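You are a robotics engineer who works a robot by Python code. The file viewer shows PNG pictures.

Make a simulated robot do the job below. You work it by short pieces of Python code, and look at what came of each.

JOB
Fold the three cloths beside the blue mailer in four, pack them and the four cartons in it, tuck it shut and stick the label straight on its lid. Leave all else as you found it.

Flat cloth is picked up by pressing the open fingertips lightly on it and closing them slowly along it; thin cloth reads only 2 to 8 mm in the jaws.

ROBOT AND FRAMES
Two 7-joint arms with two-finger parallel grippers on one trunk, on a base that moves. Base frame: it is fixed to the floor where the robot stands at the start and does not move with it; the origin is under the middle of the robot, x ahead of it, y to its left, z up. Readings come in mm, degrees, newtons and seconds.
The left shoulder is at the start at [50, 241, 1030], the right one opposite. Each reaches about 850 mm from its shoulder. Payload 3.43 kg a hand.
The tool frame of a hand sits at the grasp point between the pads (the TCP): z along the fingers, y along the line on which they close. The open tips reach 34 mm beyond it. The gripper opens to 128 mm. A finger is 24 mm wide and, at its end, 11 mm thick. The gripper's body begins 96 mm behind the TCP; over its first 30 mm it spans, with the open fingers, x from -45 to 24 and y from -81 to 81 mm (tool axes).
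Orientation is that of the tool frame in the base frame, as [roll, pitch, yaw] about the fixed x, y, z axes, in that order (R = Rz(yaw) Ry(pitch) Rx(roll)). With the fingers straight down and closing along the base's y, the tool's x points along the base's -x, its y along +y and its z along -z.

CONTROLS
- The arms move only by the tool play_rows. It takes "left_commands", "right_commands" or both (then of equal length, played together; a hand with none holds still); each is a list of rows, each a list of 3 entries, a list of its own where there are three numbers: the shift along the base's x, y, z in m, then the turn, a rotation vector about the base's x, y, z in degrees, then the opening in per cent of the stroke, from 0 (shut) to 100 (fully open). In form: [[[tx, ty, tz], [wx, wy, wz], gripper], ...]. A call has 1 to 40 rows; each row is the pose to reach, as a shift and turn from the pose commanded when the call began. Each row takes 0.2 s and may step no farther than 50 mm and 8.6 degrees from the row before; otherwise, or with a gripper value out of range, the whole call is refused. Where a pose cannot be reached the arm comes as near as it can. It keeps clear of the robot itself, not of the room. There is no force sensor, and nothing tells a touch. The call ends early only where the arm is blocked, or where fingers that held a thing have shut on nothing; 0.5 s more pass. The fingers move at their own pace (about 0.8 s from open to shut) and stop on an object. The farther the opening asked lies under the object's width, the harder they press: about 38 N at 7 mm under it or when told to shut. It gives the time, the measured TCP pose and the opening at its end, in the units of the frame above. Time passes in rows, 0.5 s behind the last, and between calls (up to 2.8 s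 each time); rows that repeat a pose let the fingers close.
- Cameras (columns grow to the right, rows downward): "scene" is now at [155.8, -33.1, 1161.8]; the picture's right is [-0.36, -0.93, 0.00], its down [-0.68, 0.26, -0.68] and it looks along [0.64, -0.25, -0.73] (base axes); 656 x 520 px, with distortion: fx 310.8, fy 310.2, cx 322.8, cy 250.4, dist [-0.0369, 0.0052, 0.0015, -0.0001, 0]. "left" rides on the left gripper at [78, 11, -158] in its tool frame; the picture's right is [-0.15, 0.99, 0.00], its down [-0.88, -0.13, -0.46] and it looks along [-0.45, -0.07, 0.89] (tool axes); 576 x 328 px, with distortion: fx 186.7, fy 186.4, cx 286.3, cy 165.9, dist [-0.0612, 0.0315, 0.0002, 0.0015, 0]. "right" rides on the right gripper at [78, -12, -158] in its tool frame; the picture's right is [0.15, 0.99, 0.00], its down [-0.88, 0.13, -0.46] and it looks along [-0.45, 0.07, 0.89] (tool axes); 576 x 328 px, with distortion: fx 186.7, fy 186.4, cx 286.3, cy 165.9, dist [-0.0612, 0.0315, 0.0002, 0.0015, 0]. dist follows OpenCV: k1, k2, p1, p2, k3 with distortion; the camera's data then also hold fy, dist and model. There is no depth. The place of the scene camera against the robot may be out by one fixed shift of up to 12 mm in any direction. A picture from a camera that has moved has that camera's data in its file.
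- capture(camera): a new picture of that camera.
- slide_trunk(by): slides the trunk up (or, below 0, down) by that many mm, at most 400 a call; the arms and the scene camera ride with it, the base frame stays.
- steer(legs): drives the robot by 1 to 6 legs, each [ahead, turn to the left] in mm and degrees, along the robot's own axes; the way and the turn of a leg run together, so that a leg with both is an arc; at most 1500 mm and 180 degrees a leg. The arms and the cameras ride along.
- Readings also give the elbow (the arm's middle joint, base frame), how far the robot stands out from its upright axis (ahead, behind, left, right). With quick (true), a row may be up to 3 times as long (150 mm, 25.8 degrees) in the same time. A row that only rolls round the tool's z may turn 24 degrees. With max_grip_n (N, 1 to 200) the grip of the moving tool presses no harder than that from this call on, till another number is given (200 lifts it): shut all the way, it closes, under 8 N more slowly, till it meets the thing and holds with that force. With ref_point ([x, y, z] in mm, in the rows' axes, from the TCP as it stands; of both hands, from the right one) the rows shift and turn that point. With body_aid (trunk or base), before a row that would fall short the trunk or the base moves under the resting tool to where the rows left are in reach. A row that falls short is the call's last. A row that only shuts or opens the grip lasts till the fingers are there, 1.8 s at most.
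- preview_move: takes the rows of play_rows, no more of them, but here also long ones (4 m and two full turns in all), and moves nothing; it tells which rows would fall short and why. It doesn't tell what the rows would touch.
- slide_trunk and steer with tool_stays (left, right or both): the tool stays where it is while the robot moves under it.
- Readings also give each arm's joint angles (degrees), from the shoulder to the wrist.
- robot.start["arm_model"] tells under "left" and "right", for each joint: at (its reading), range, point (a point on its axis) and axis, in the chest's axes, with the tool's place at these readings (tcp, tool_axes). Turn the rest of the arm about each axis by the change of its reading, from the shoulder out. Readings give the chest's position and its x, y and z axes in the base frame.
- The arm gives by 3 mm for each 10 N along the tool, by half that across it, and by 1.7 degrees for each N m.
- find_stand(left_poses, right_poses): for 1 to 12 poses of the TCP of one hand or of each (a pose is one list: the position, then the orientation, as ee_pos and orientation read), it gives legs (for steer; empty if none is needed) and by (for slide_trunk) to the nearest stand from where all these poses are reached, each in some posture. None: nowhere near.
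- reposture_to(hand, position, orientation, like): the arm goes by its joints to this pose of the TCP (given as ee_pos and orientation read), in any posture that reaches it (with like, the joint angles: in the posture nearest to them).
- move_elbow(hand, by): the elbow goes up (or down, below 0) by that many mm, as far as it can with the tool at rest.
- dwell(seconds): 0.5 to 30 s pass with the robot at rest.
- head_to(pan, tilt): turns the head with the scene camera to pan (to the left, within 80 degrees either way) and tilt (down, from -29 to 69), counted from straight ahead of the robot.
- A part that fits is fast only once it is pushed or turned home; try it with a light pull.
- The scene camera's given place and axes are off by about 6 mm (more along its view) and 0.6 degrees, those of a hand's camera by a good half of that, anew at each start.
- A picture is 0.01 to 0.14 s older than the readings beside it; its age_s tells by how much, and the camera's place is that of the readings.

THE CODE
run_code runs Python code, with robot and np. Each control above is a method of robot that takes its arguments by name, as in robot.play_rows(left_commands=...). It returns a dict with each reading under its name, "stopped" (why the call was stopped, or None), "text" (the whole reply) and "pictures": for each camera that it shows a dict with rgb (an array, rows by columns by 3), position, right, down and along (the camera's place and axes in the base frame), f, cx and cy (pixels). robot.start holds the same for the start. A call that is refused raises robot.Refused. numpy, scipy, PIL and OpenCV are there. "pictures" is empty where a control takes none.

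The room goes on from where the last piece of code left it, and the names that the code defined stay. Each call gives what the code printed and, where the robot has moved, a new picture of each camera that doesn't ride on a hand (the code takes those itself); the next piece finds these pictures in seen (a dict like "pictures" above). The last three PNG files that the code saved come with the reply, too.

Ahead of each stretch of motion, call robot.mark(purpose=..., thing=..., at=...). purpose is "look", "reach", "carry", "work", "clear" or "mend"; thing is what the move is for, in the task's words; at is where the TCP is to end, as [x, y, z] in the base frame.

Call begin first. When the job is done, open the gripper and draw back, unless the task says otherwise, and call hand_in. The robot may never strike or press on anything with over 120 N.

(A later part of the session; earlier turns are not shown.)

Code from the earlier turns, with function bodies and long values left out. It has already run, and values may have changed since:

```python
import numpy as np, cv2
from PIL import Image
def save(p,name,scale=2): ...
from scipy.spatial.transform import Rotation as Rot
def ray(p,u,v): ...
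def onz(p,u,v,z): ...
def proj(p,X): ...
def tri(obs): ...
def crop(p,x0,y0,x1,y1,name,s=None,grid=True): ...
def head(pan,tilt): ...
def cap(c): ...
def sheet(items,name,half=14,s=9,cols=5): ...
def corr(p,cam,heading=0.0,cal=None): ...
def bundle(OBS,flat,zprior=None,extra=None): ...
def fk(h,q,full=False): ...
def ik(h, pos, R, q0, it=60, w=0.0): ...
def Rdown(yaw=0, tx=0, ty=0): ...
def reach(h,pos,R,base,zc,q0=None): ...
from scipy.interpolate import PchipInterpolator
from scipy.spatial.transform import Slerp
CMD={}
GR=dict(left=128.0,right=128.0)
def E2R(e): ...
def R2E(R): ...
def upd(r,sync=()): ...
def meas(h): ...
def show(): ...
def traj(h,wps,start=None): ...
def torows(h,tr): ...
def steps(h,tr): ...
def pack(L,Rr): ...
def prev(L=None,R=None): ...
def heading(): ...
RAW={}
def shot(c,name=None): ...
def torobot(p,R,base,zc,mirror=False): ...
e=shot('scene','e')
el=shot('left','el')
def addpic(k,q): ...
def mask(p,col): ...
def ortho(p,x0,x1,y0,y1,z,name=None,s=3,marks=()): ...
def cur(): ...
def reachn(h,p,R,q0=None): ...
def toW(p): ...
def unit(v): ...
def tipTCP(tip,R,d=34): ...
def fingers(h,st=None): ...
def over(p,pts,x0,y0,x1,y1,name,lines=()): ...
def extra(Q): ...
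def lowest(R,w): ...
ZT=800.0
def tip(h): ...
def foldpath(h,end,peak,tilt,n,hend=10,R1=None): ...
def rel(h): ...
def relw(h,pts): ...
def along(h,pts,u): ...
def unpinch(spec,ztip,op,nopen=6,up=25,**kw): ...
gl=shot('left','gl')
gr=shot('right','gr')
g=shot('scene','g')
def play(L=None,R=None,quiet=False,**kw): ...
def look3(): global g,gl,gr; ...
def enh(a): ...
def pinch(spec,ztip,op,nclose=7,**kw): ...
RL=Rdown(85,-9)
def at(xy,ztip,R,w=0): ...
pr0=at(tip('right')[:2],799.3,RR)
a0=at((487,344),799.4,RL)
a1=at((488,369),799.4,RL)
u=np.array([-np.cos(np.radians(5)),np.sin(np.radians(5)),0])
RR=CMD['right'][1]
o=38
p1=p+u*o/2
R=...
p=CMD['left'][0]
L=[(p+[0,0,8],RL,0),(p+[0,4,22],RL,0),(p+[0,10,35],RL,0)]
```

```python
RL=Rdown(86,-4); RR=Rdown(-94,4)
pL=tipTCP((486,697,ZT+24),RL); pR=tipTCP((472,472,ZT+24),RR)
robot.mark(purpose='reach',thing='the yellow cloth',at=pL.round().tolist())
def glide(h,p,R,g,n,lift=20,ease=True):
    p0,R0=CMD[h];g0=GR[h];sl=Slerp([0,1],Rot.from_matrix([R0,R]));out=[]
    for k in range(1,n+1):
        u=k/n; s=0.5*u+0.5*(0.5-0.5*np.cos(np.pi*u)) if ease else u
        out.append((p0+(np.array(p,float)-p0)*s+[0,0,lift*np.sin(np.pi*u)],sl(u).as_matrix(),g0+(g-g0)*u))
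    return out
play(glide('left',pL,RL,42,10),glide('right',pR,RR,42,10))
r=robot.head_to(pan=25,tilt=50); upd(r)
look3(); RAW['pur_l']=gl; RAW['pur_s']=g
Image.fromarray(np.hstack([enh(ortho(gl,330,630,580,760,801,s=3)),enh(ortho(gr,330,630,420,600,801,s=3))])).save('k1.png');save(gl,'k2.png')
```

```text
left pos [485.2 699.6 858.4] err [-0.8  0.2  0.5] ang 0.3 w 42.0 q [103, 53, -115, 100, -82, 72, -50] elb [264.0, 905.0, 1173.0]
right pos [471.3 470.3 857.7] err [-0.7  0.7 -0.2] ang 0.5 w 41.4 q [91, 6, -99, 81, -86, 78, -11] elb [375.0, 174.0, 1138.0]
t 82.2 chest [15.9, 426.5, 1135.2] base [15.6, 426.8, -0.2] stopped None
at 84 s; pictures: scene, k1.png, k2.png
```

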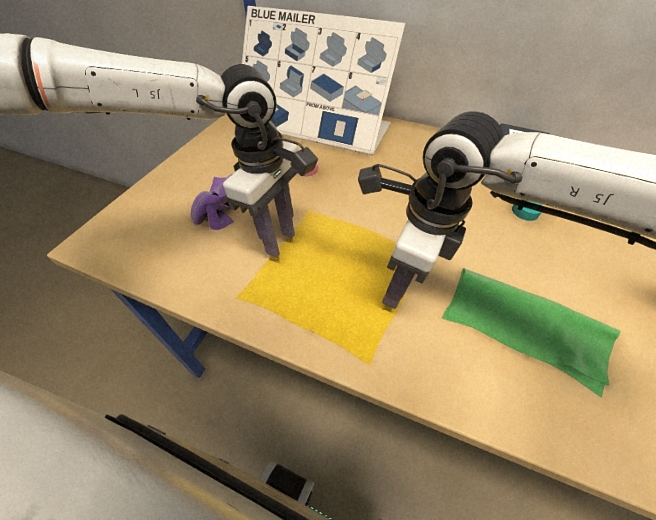

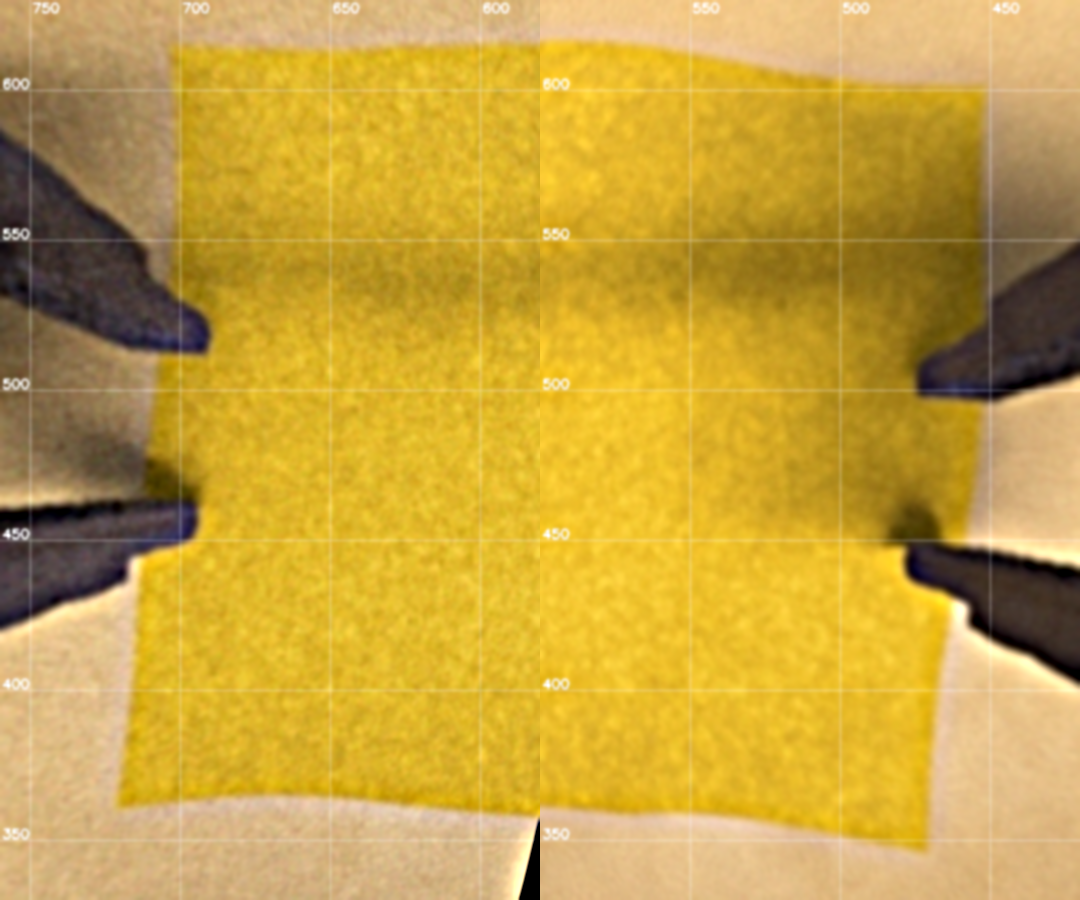

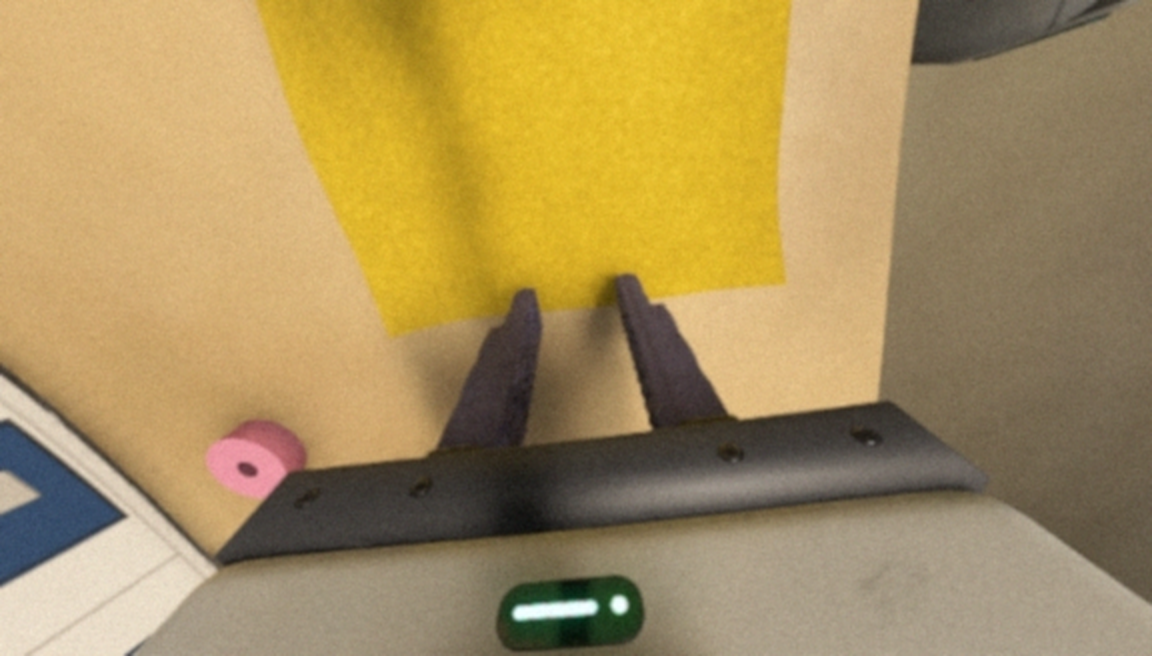

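```python
robot.mark(purpose='work',thing='the yellow cloth',at=[488,697,834])
pinch({'left':((488.5,695),RL),'right':((473.5,470),RR)},798.8,42,nclose=8)
look3()
Image.fromarray(np.hstack([enh(ortho(gl,330,630,580,760,801,s=3)),enh(ortho(gr,330,630,420,600,801,s=3))])).save('k1.png')
```

```text
left pos [488.4 696.9 835.3] err [-0.1 -0.5  1.7] ang 0.5 w 1.9 q [102, 52, -118, 99, -83, 68, -50] elb [273.0, 898.0, 1168.0]
right pos [473.5 468.7 835.6] err [0.  1.1 2. ] ang 0.1 w 1.9 q [89, 5, -100, 80, -88, 76, -12] elb [375.0, 174.0, 1126.0]
t 88.2 chest [15.4, 426.6, 1134.2] base [15.7, 426.8, -0.2] stopped None
at 88 s; pictures: scene, k1.png
```

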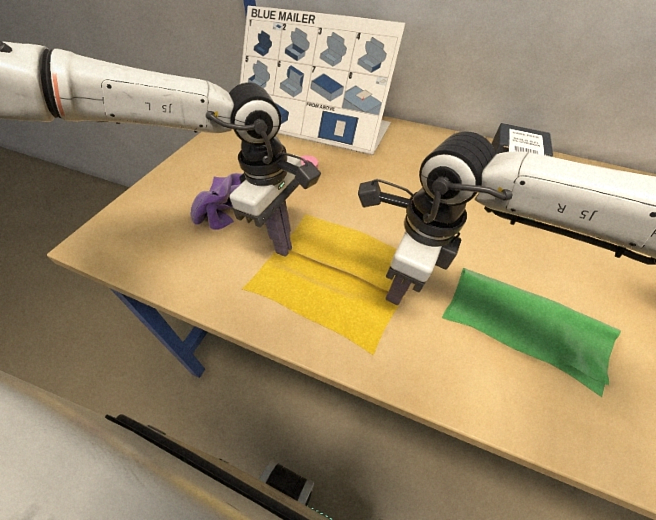

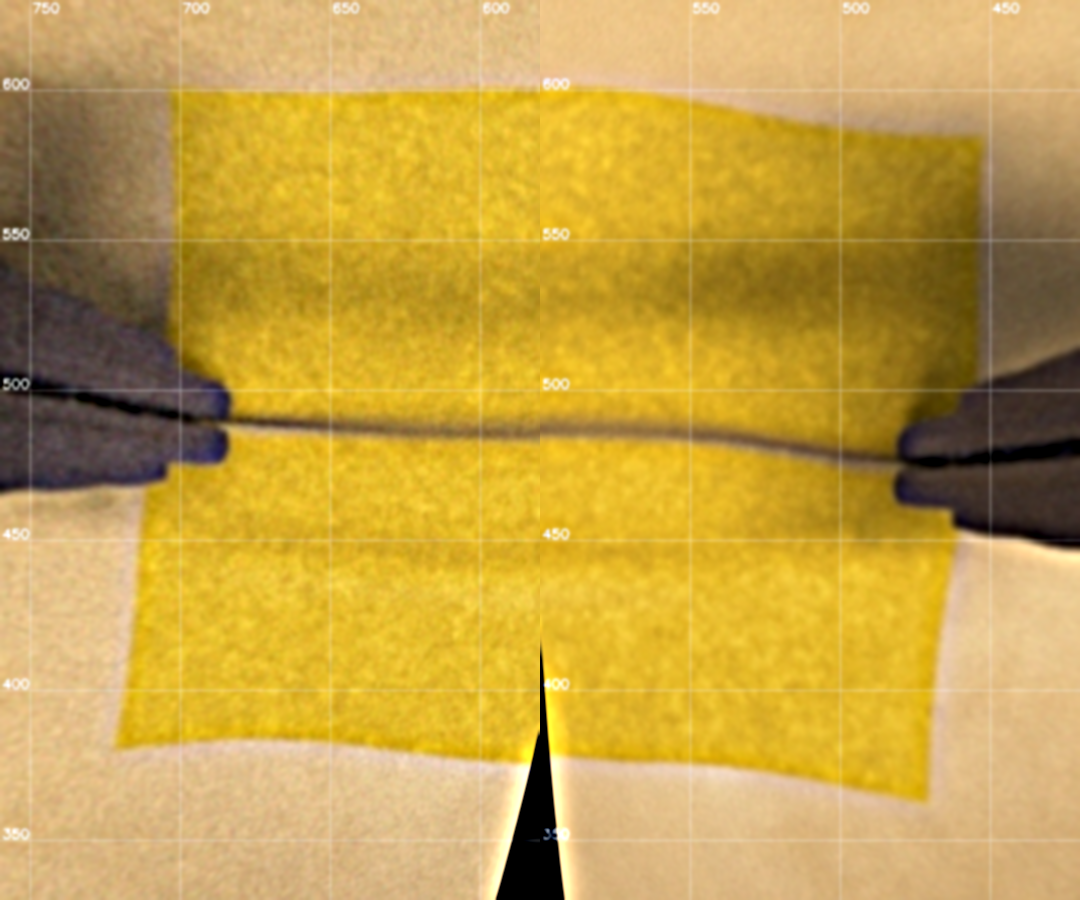

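```python
def Rz(a): return Rot.from_euler('z',a,degrees=True).as_matrix()
def Ry(a): return Rot.from_euler('y',a,degrees=True).as_matrix()
def Rx(a): return Rot.from_euler('x',a,degrees=True).as_matrix()
class Pair:
    """both tips as one rigid bar; its y axis points from the right tip to the left tip"""
    def __init__(s,tilt=0):
        a,b=tip('left'),tip('right'); s.c=(a+b)/2; d=a-b; s.yaw=np.degrees(np.arctan2(-d[0],d[1])); s.tilt=tilt
        F=Rz(s.yaw)@Ry(tilt); s.loc={h:(F.T@(tip(h)-s.c),F.T@CMD[h][1]) for h in('left','right')}
    def pose(s,h,c,yaw,tilt,slack=0):
        F=Rz(yaw)@Ry(tilt); o,R=s.loc[h]; o=o-np.array([0,np.sign(o[1])*slack/2,0]); R=F@R
        return tipTCP(np.array(c)+F@o,R),R
    def path(s,wps):
        """(x,y,h,yaw,tilt,rows[,opening])"""
        T=[0];V=[[*s.c,s.yaw,s.tilt]];G=[GR['left']]
        for w in wps: V.append([w[0],w[1],ZT+w[2],w[3],w[4]]);T.append(T[-1]+w[5]);G.append(w[6] if len(w)>6 else G[-1])
        t=np.arange(1,T[-1]+1);Vt=PchipInterpolator(T,np.array(V,float))(t);Gt=np.interp(t,T,G)
        return [[(*s.pose(h,v[:3],v[3],v[4]),g_) for v,g_ in zip(Vt,Gt)] for h in('left','right')]
pr_=Pair(); print(pr_.c,pr_.yaw)
W=[(478,580,40,-3.8,0,3),(455,545,125,-3.5,0,4),(345,340,138,0,8,8),(315,272,128,1,12,4),(335,270,105,1,15,2),(368,270,68,1,20,3),(410,270,26,1,27,3),(434,270,10,1,30,3)]
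L,R=pr_.path(W); prev(L,R)
for h,t in(('left',L),('right',R)): print(reachn(h,*t[18][:2]),reachn(h,*t[-1][:2]))
```

```text
[481.         582.5        799.71629699] -3.8140748342903543
rows 30 {'left': (np.float64(34.8), np.float64(2.6)), 'right': (np.float64(33.8), np.float64(2.6))}
every row is in reach
(array([108.,  11., -97., 105., -62.,  78.,   2.]), np.float64(0.0), np.float64(0.0)) (array([  85.,   -3., -101.,   49.,  -61.,   93.,  -37.]), np.float64(0.0), np.float64(0.0))
(array([105.,  68., -96., 125., -68.,  97., -33.]), np.float64(0.0), np.float64(0.0)) (array([  89.,   39., -106.,   72.,  -67.,   98.,  -59.]), np.float64(0.0), np.float64(0.0))
at 88 s; pictures: scene
```

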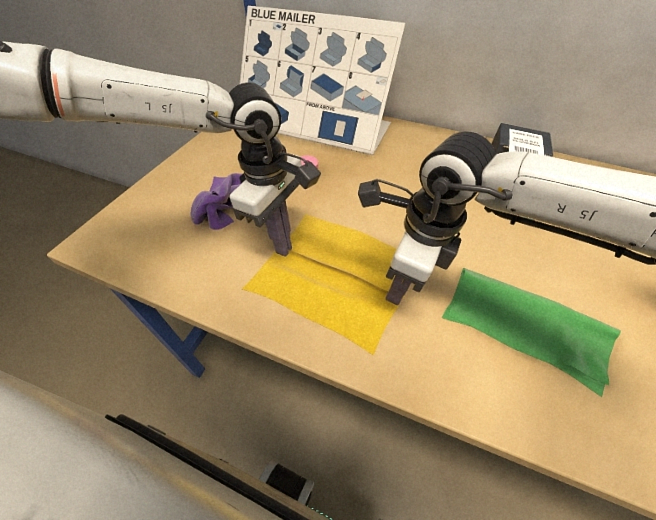

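```python
robot.mark(purpose='work',thing='the yellow cloth',at=L[-1][0].round().tolist())
play(L,R)
look3()
Image.fromarray(np.hstack([enh(ortho(gl,290,500,260,420,802,s=4)),enh(ortho(gr,290,500,120,280,802,s=4))])).save('k1.png');crop(g,150,130,290,260,'k2.png')
```

```text
left pos [448.4 385.2 839.3] err [-0.4 -0.2 -0.2] ang 0.5 w 1.9 q [88, -5, -108, 49, -54, 91, -38] elb [374.0, 622.0, 1116.0]
right pos [452.5 156.6 839.3] err [-0.6  1.4  0. ] ang 0.1 w 1.9 q [85, 40, -99, 72, -71, 101, -58] elb [314.0, 2.0, 1110.0]
t 94.7 chest [15.9, 426.9, 1134.8] base [15.7, 426.8, -0.2] stopped None
at 95 s; pictures: scene, k1.png, k2.png
```

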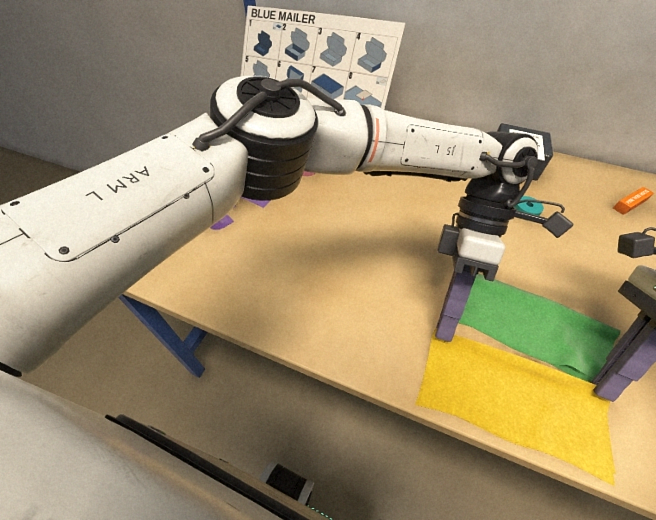

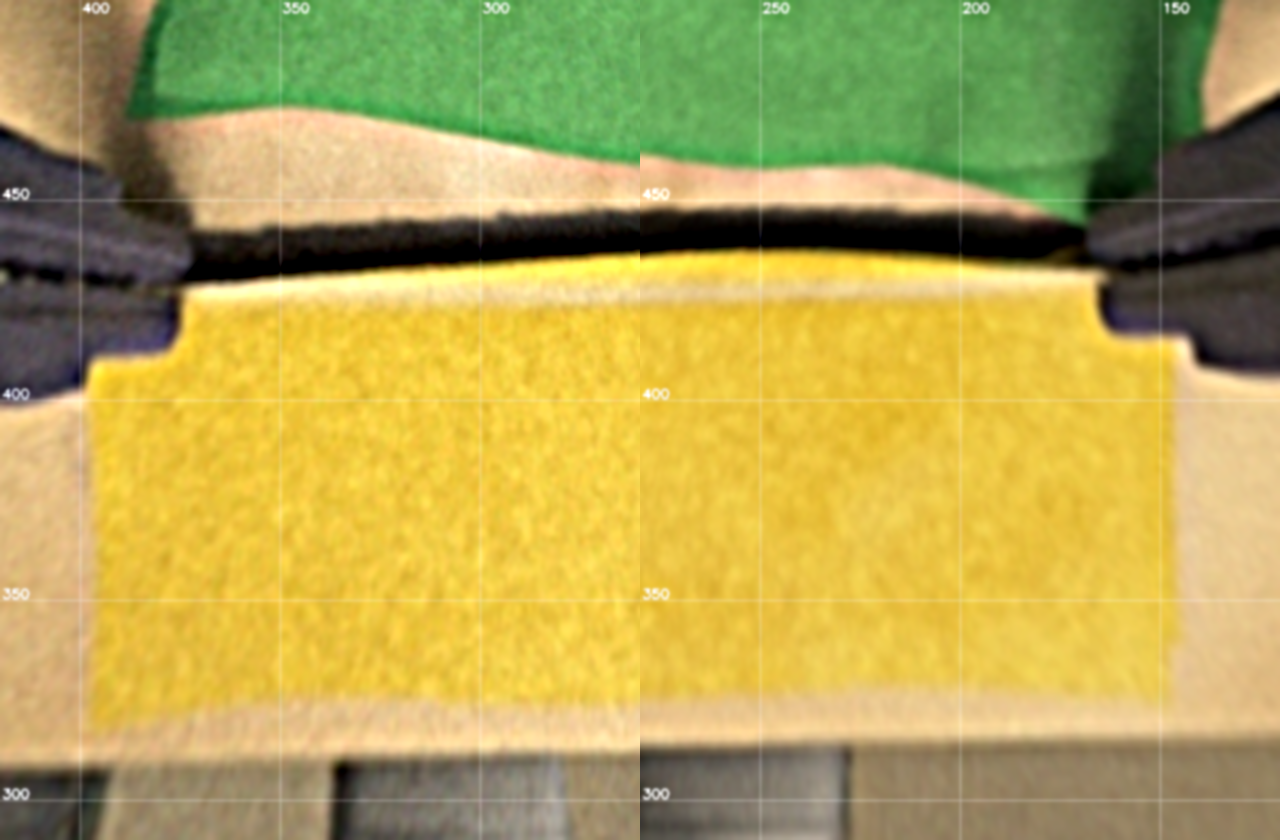

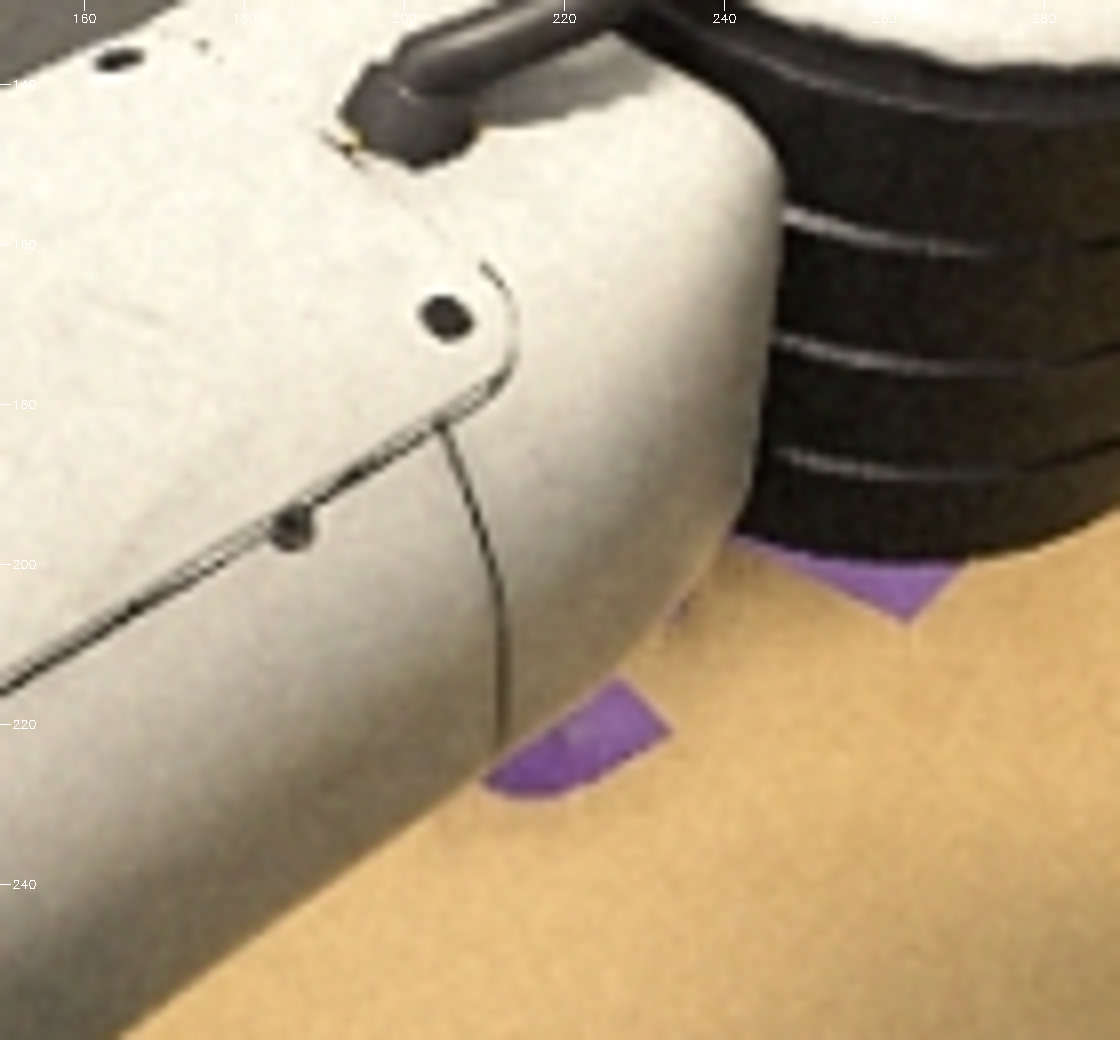

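```python
robot.mark(purpose='clear',thing='the yellow cloth',at=(CMD['left'][0]+[20,0,45]).round().tolist())
pts=[((4,0,5),18,2),((7,0,8),20,1),((22,0,45),24,3)]
play(relw('left',pts),relw('right',pts),quiet=True)
RLp=Rdown(20,0)
pL=np.array([545,850,965.])
robot.mark(purpose='reach',thing='the purple cloth',at=pL.tolist())
L=glide('left',pL,RLp,50,14,lift=30); R=glide('right',(440,300,960),Rdown(-90,8),42,14,lift=10)
play(L,R)
look3(); RAW['p1l']=gl; RAW['p1s']=g
save(gl,'k1.png'); save(gr,'k2.png'); crop(g,150,130,330,280,'k3.png')
```

```text
left pos [544.8 849.9 965.2] err [-0.2 -0.1  0.2] ang 0.5 w 51.0 q [107, 56, -104, 73, -81, 92, -144] elb [250.1, 914.0, 1185.0]
right pos [439.6 301.3 959.8] err [-0.4  1.3 -0.2] ang 0.2 w 42.6 q [101, 41, -92, 109, -78, 84, -22] elb [308.0, -2.0, 1181.0]
t 100.3 chest [15.9, 426.9, 1134.9] base [15.7, 426.8, -0.2] stopped None
at 100 s; pictures: scene, k1.png, k2.png, k3.png
```

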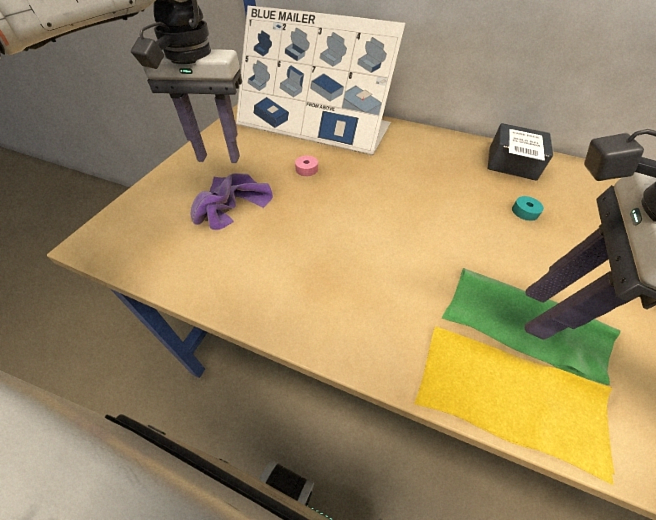

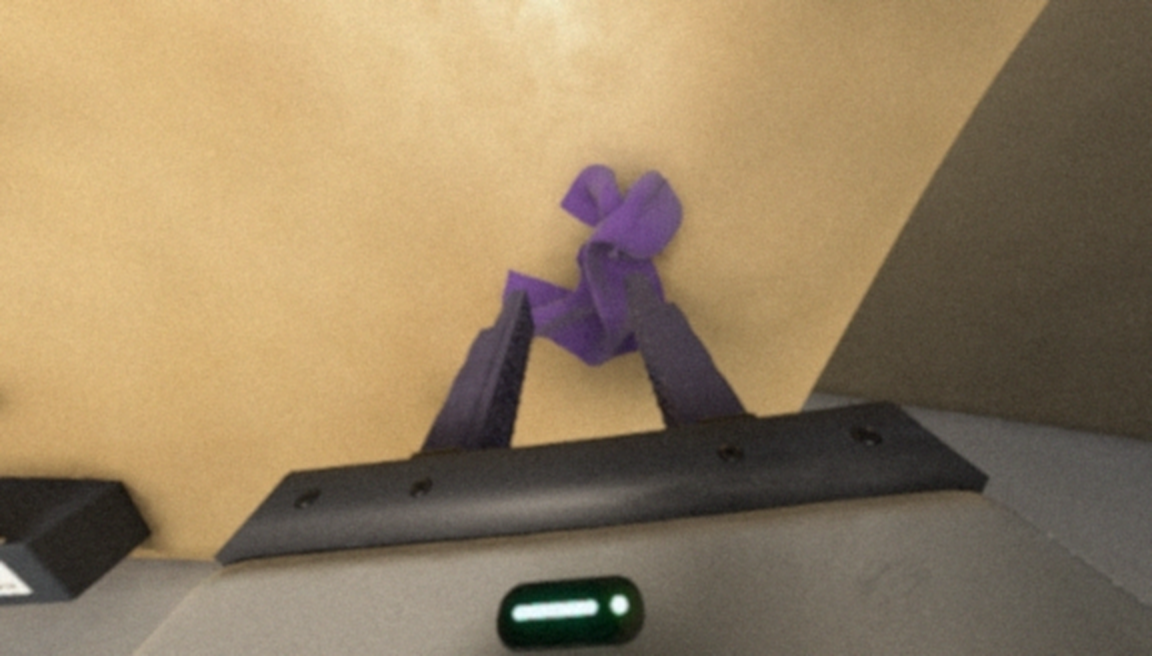

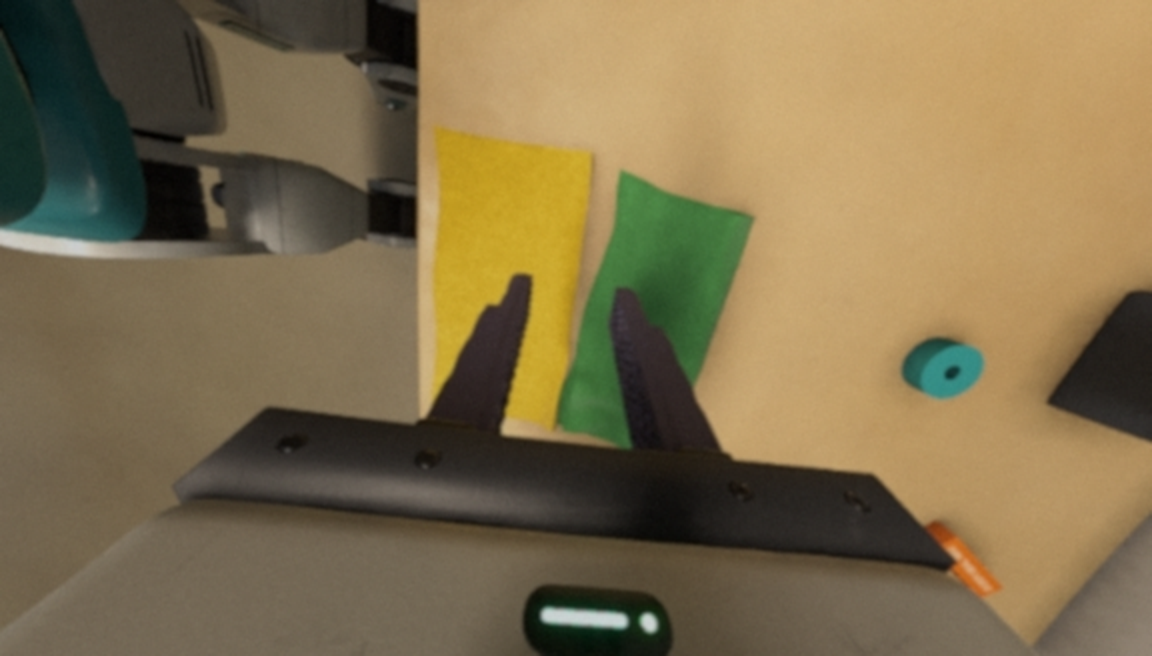

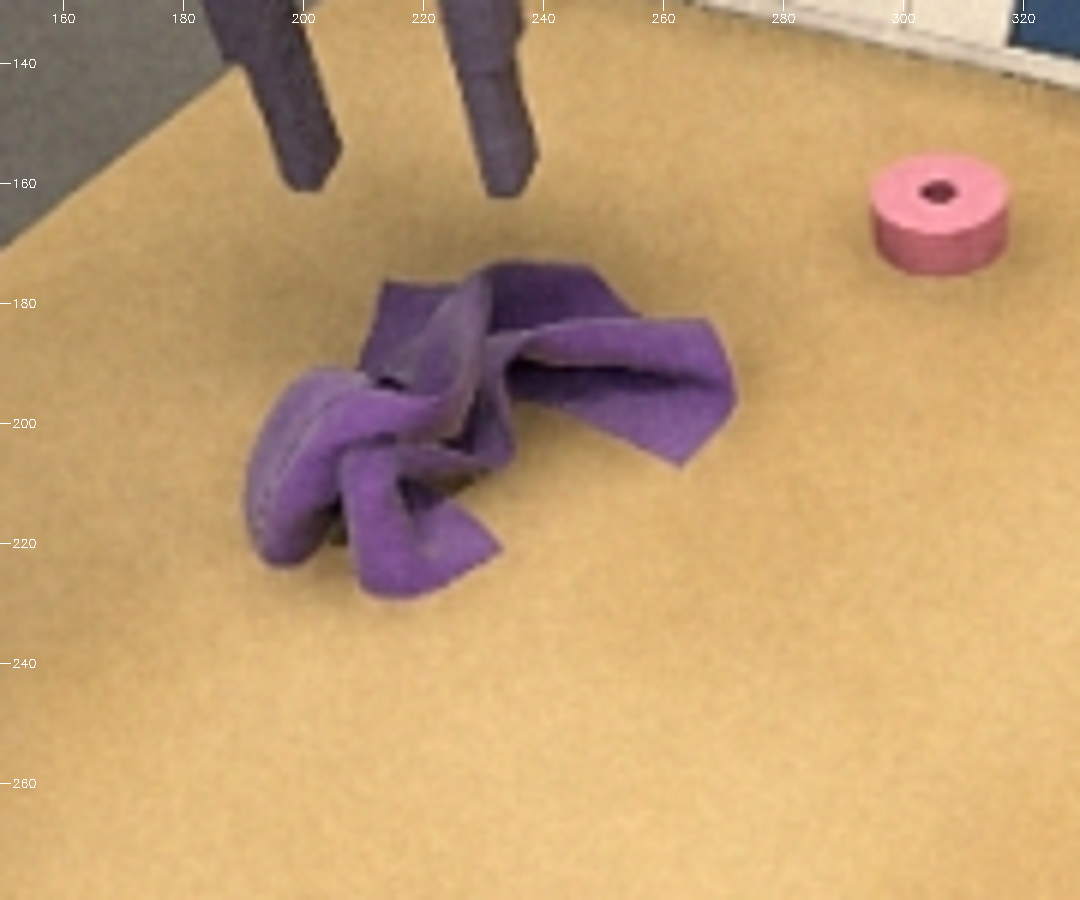

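```python
def avg(c,n=6):
    q=shot(c); a=q['rgb'].astype(float)
    for i in range(n-1): a+=cap(c)['rgb']
    q['rgb']=(a/n).astype(np.uint8); return q
def zoom(p,x0,y0,x1,y1,name,gam=0.75,sharp=0.8):
    q=dict(p);a=p['rgb'].astype(np.float32);a=a+sharp*(a-cv2.GaussianBlur(a,(0,0),1.3))
    q['rgb']=(255*(np.clip(a,0,255)/255)**gam).astype(np.uint8);crop(q,x0,y0,x1,y1,name)
gl=avg('left'); g=avg('scene')
zoom(gl,235,70,355,195,'k1.png'); zoom(g,180,160,285,240,'k2.png'); zoom(el,395,75,490,165,'k3.png')
print('A',tri([(g,263,207),(gl,255,134.7),(e,82,332),(el,409.5,134.5)]))
print('B',tri([(g,233.3,220.8),(gl,280,102),(e,51.5,366),(el,427.5,108.5)]))
print('C',tri([(g,213.5,176.3),(el,468,139.5)]))
```

```text
A (array([581.9, 797.2, 798.7]), [2.2, 0.5, 4.0, 1.7])
B (array([515.8, 831.3, 804.3]), [1.7, 1.2, 1.4, 2.4])
C (array([615.4, 952.1, 814.9]), [0.5, 0.5])
at 100 s; pictures: k1.png, k2.png, k3.png
```

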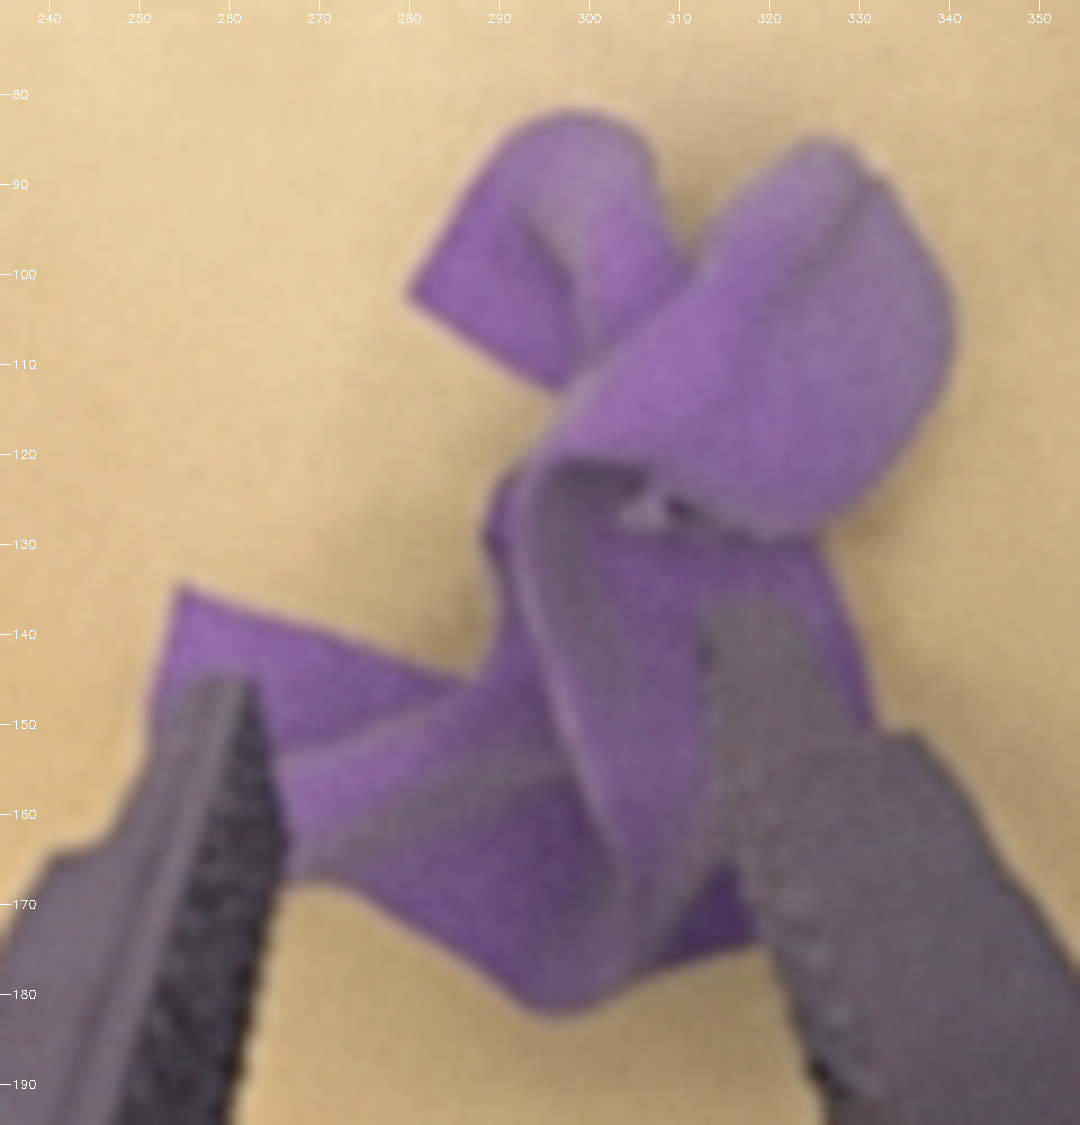

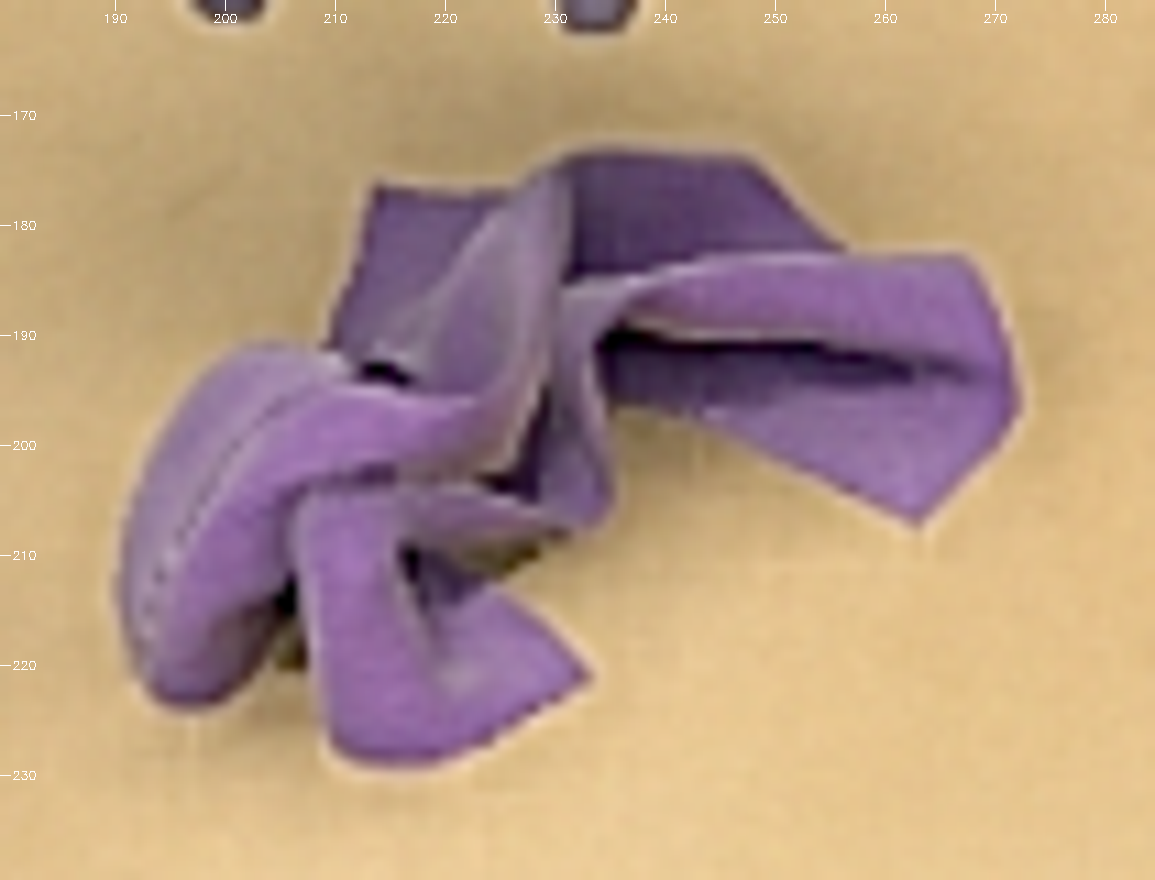

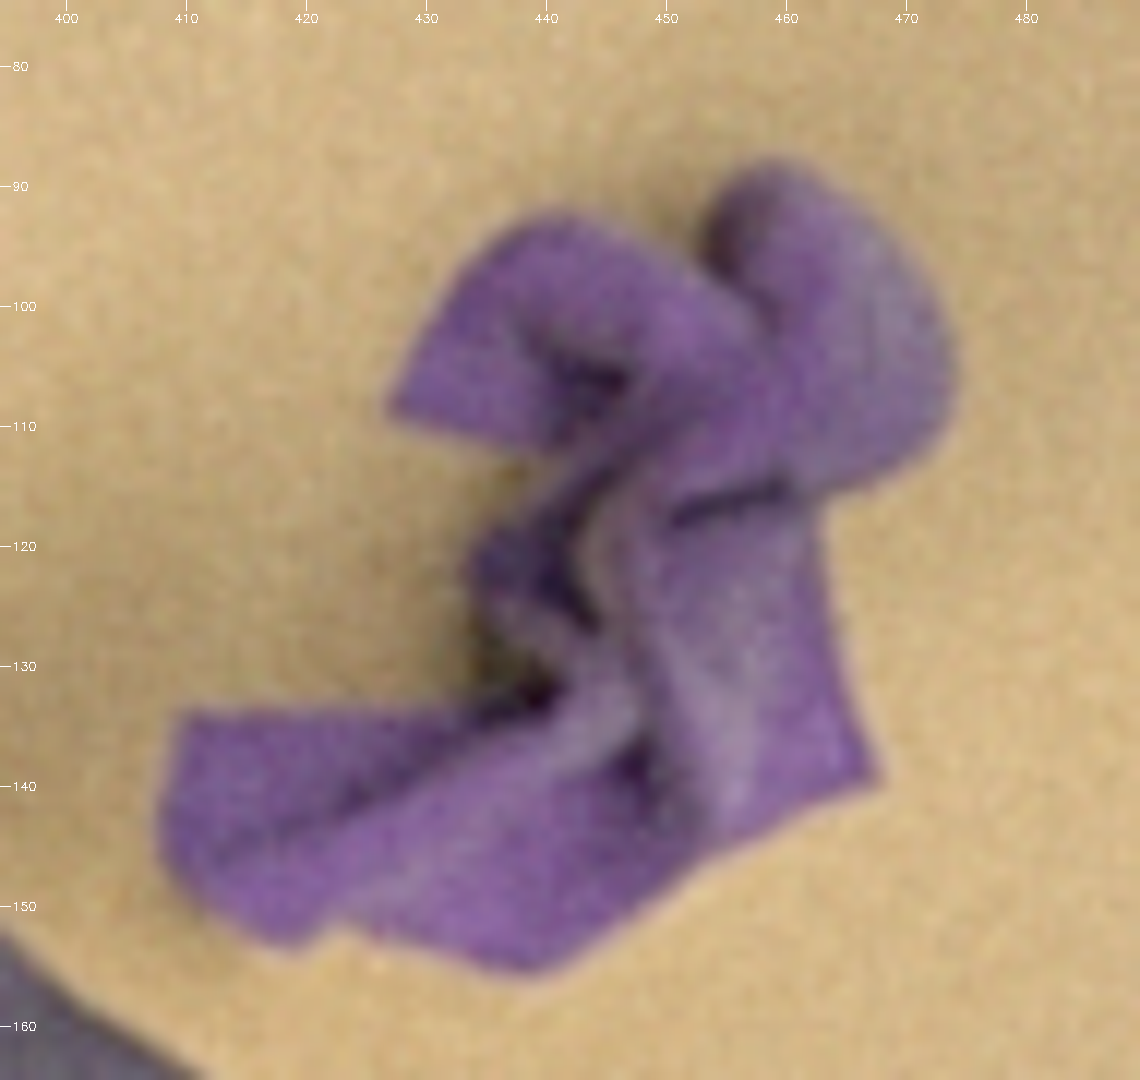

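```python
RL=Rdown(20,0)
a0=at((593,809),799.0,RL)
robot.mark(purpose='reach',thing='the purple cloth',at=a0.round().tolist())
L=traj('left',[(a0+[-8,0,60],RL,15,3),(a0+[0,0,10],RL,0,3),(a0,RL,0,2),(a0,RL,0,1)])
play(L)
gl=shot('left'); zoom(gl,200,60,420,220,'k1.png')
robot.mark(purpose='work',thing='the purple cloth',at=[520,497,833])
L=traj('left',[(at((565,765),799,RL),RL,0,3),(at((522,690),799,RL),RL,0,3),(at((510,600),799,RL),RL,0,3),(at((518,520),799,RL),RL,0,3),(at((520,497),799,RL),RL,0,2)])
play(L)
look3(); zoom(gl,200,60,480,240,'k2.png'); zoom(g,280,180,460,330,'k3.png')
```

```text
left pos [592.9 808.8 834.6] err [-0.1 -0.2  1.6] ang 0.5 w 0.0 q [92, 44, -107, 61, -81, 76, -144] elb [304.0, 869.0, 1135.0]
right pos [439.4 300.7 960.2] err [-0.6  0.7  0.2] ang 0.2 w 42.6 q [101, 41, -92, 108, -77, 84, -22] elb [308.0, -2.0, 1180.0]
t 102.2 chest [15.5, 426.6, 1133.7] base [15.6, 426.8, -0.2] stopped None
left pos [519.5 497.1 834.7] err [-0.5  0.1  1.7] ang 0.5 w 0.0 q [93, 19, -106, 82, -85, 75, -97] elb [367.0, 747.0, 1145.0]
right pos [439.4 301.  960.1] err [-0.6  1.   0.1] ang 0.2 w 42.6 q [101, 41, -92, 108, -78, 84, -22] elb [308.0, -2.0, 1180.0]
t 105.5 chest [15.6, 426.9, 1134.2] base [15.6, 426.8, -0.2] stopped None
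at 105 s; pictures: scene, k1.png, k2.png, k3.png
```

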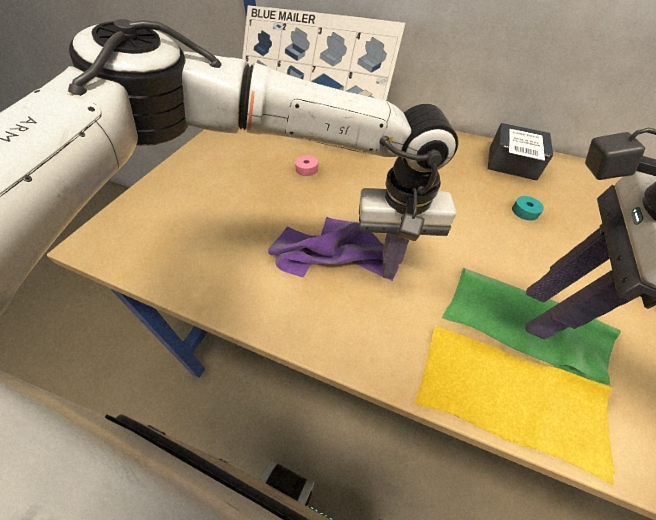

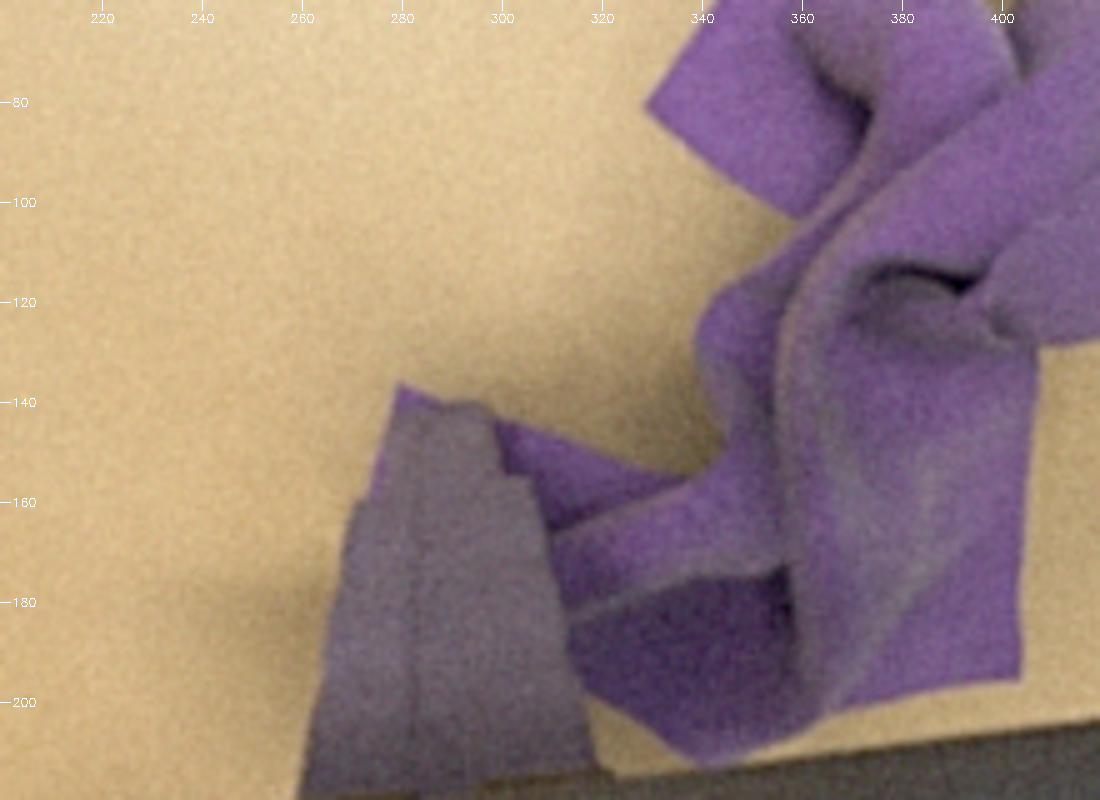

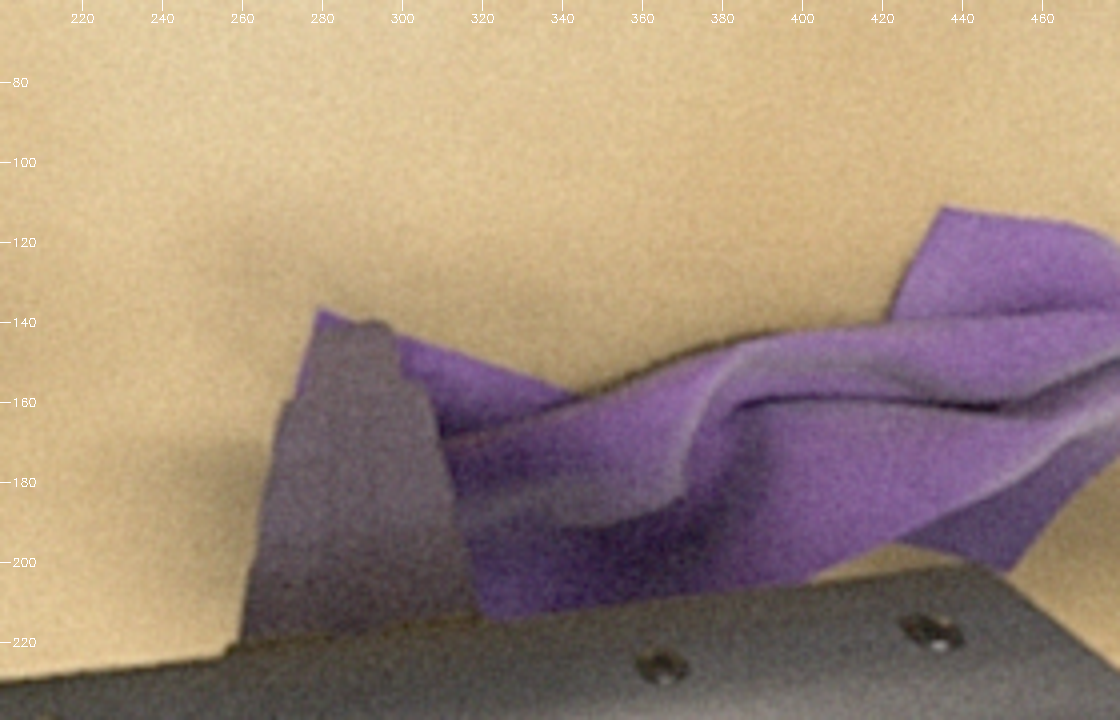

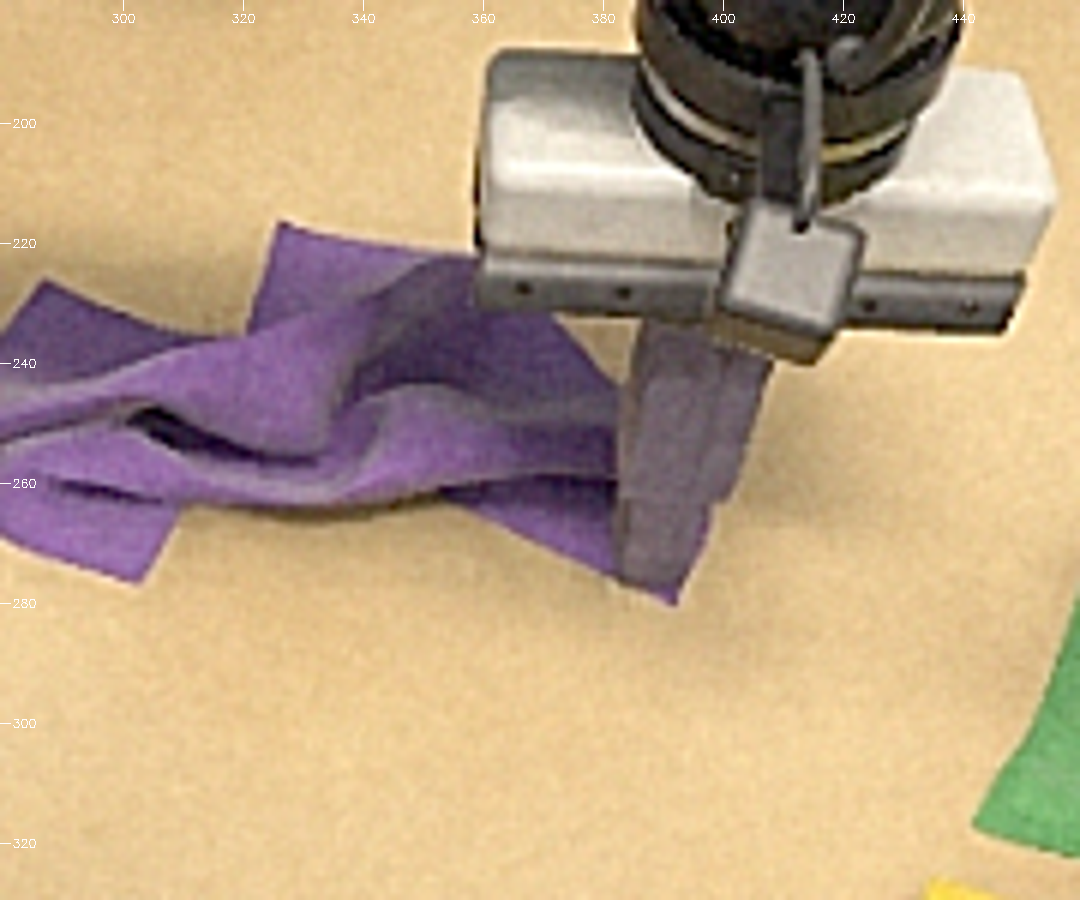

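```python
for n,uv in dict(A=(392,280),C=(326,216),D=(287,226),B=(303,277),Cd=(321,234),Ca=(345,221.5),Ab=(356,261.5),Ac=(398.5,265)).items(): print(n,onz(g,*uv,802).round(0))
print(onz(gl,279,137,801),onz(gl,341,158,801),onz(gl,271,172,801))
ortho(g,400,700,420,800,802,'k1.png',s=3)
```

```text
A [509. 484. 802.]
C [612. 659. 802.]
D [551. 721. 802.]
B [449. 633. 802.]
Cd [560. 647. 802.]
Ca [613. 616. 802.]
Ab [522. 558. 802.]
Ac [547. 482. 802.]
[508.46912081 484.00194309 801.        ] [518.77835369 557.471497   801.        ] [552.65675702 482.61478573 801.        ]
at 105 s; pictures: k1.png
```

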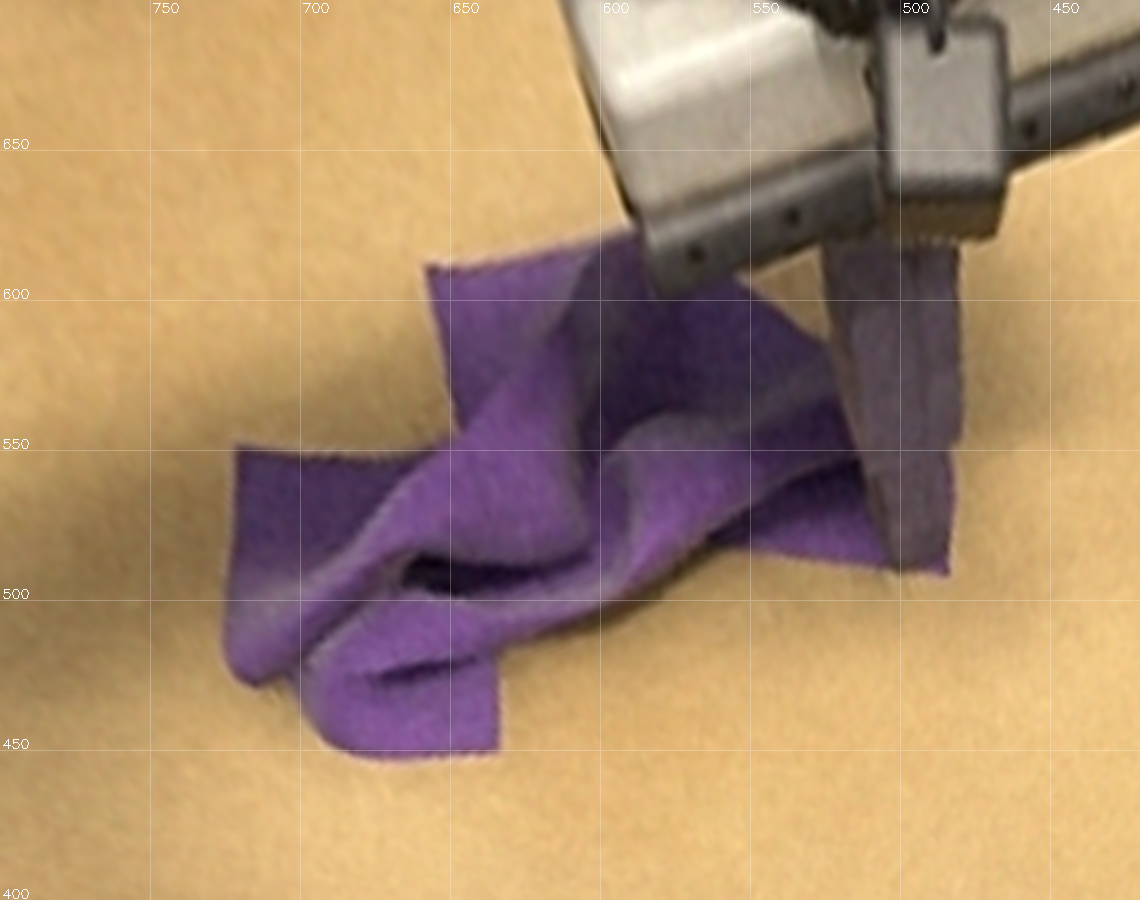

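```python
def Rh(yaw,out=0,fwd=0):
    """fingers down at this yaw; out: lean of the wrist away from the camera's side; fwd: lean of the wrist along the tool's +y"""
    return Rdown(yaw)@Ry(out)@Rx(fwd)
print(Rh(90,10)[:,2],Rh(90,0,10)[:,2],Rh(90)[:,1])
RL=Rh(103,12); RR=Rh(-188,8)
pL=tipTCP((588,642,ZT+45),RL); pR=tipTCP((523,509,ZT+45),RR)
p=CMD['left'][0]
L=traj('left',[(p+[0,2,25],Rdown(24),10,2),(p+[25,75,80],Rdown(60,-4),30,5),(pL+[0,5,20],Rh(96,11),40,5),(pL,RL,40,2)])
R=traj('right',[((445,320,958),Rdown(-105,6),42,2),((470,400,935),Rdown(-145,2),40,5),((512,490,900),Rh(-181,7),40,5),(pR,RR,40,2)])
prev(L,R)
```

```text
[-3.85576410e-17 -1.73648178e-01 -9.84807753e-01] [ 1.73648178e-01 -3.85576410e-17 -9.84807753e-01] [-1.00000000e+00  2.22044605e-16  0.00000000e+00]
rows 14 {'left': (np.float64(24.2), np.float64(7.3)), 'right': (np.float64(23.1), np.float64(8.0))}
every row is in reach
at 105 s; pictures: scene
```

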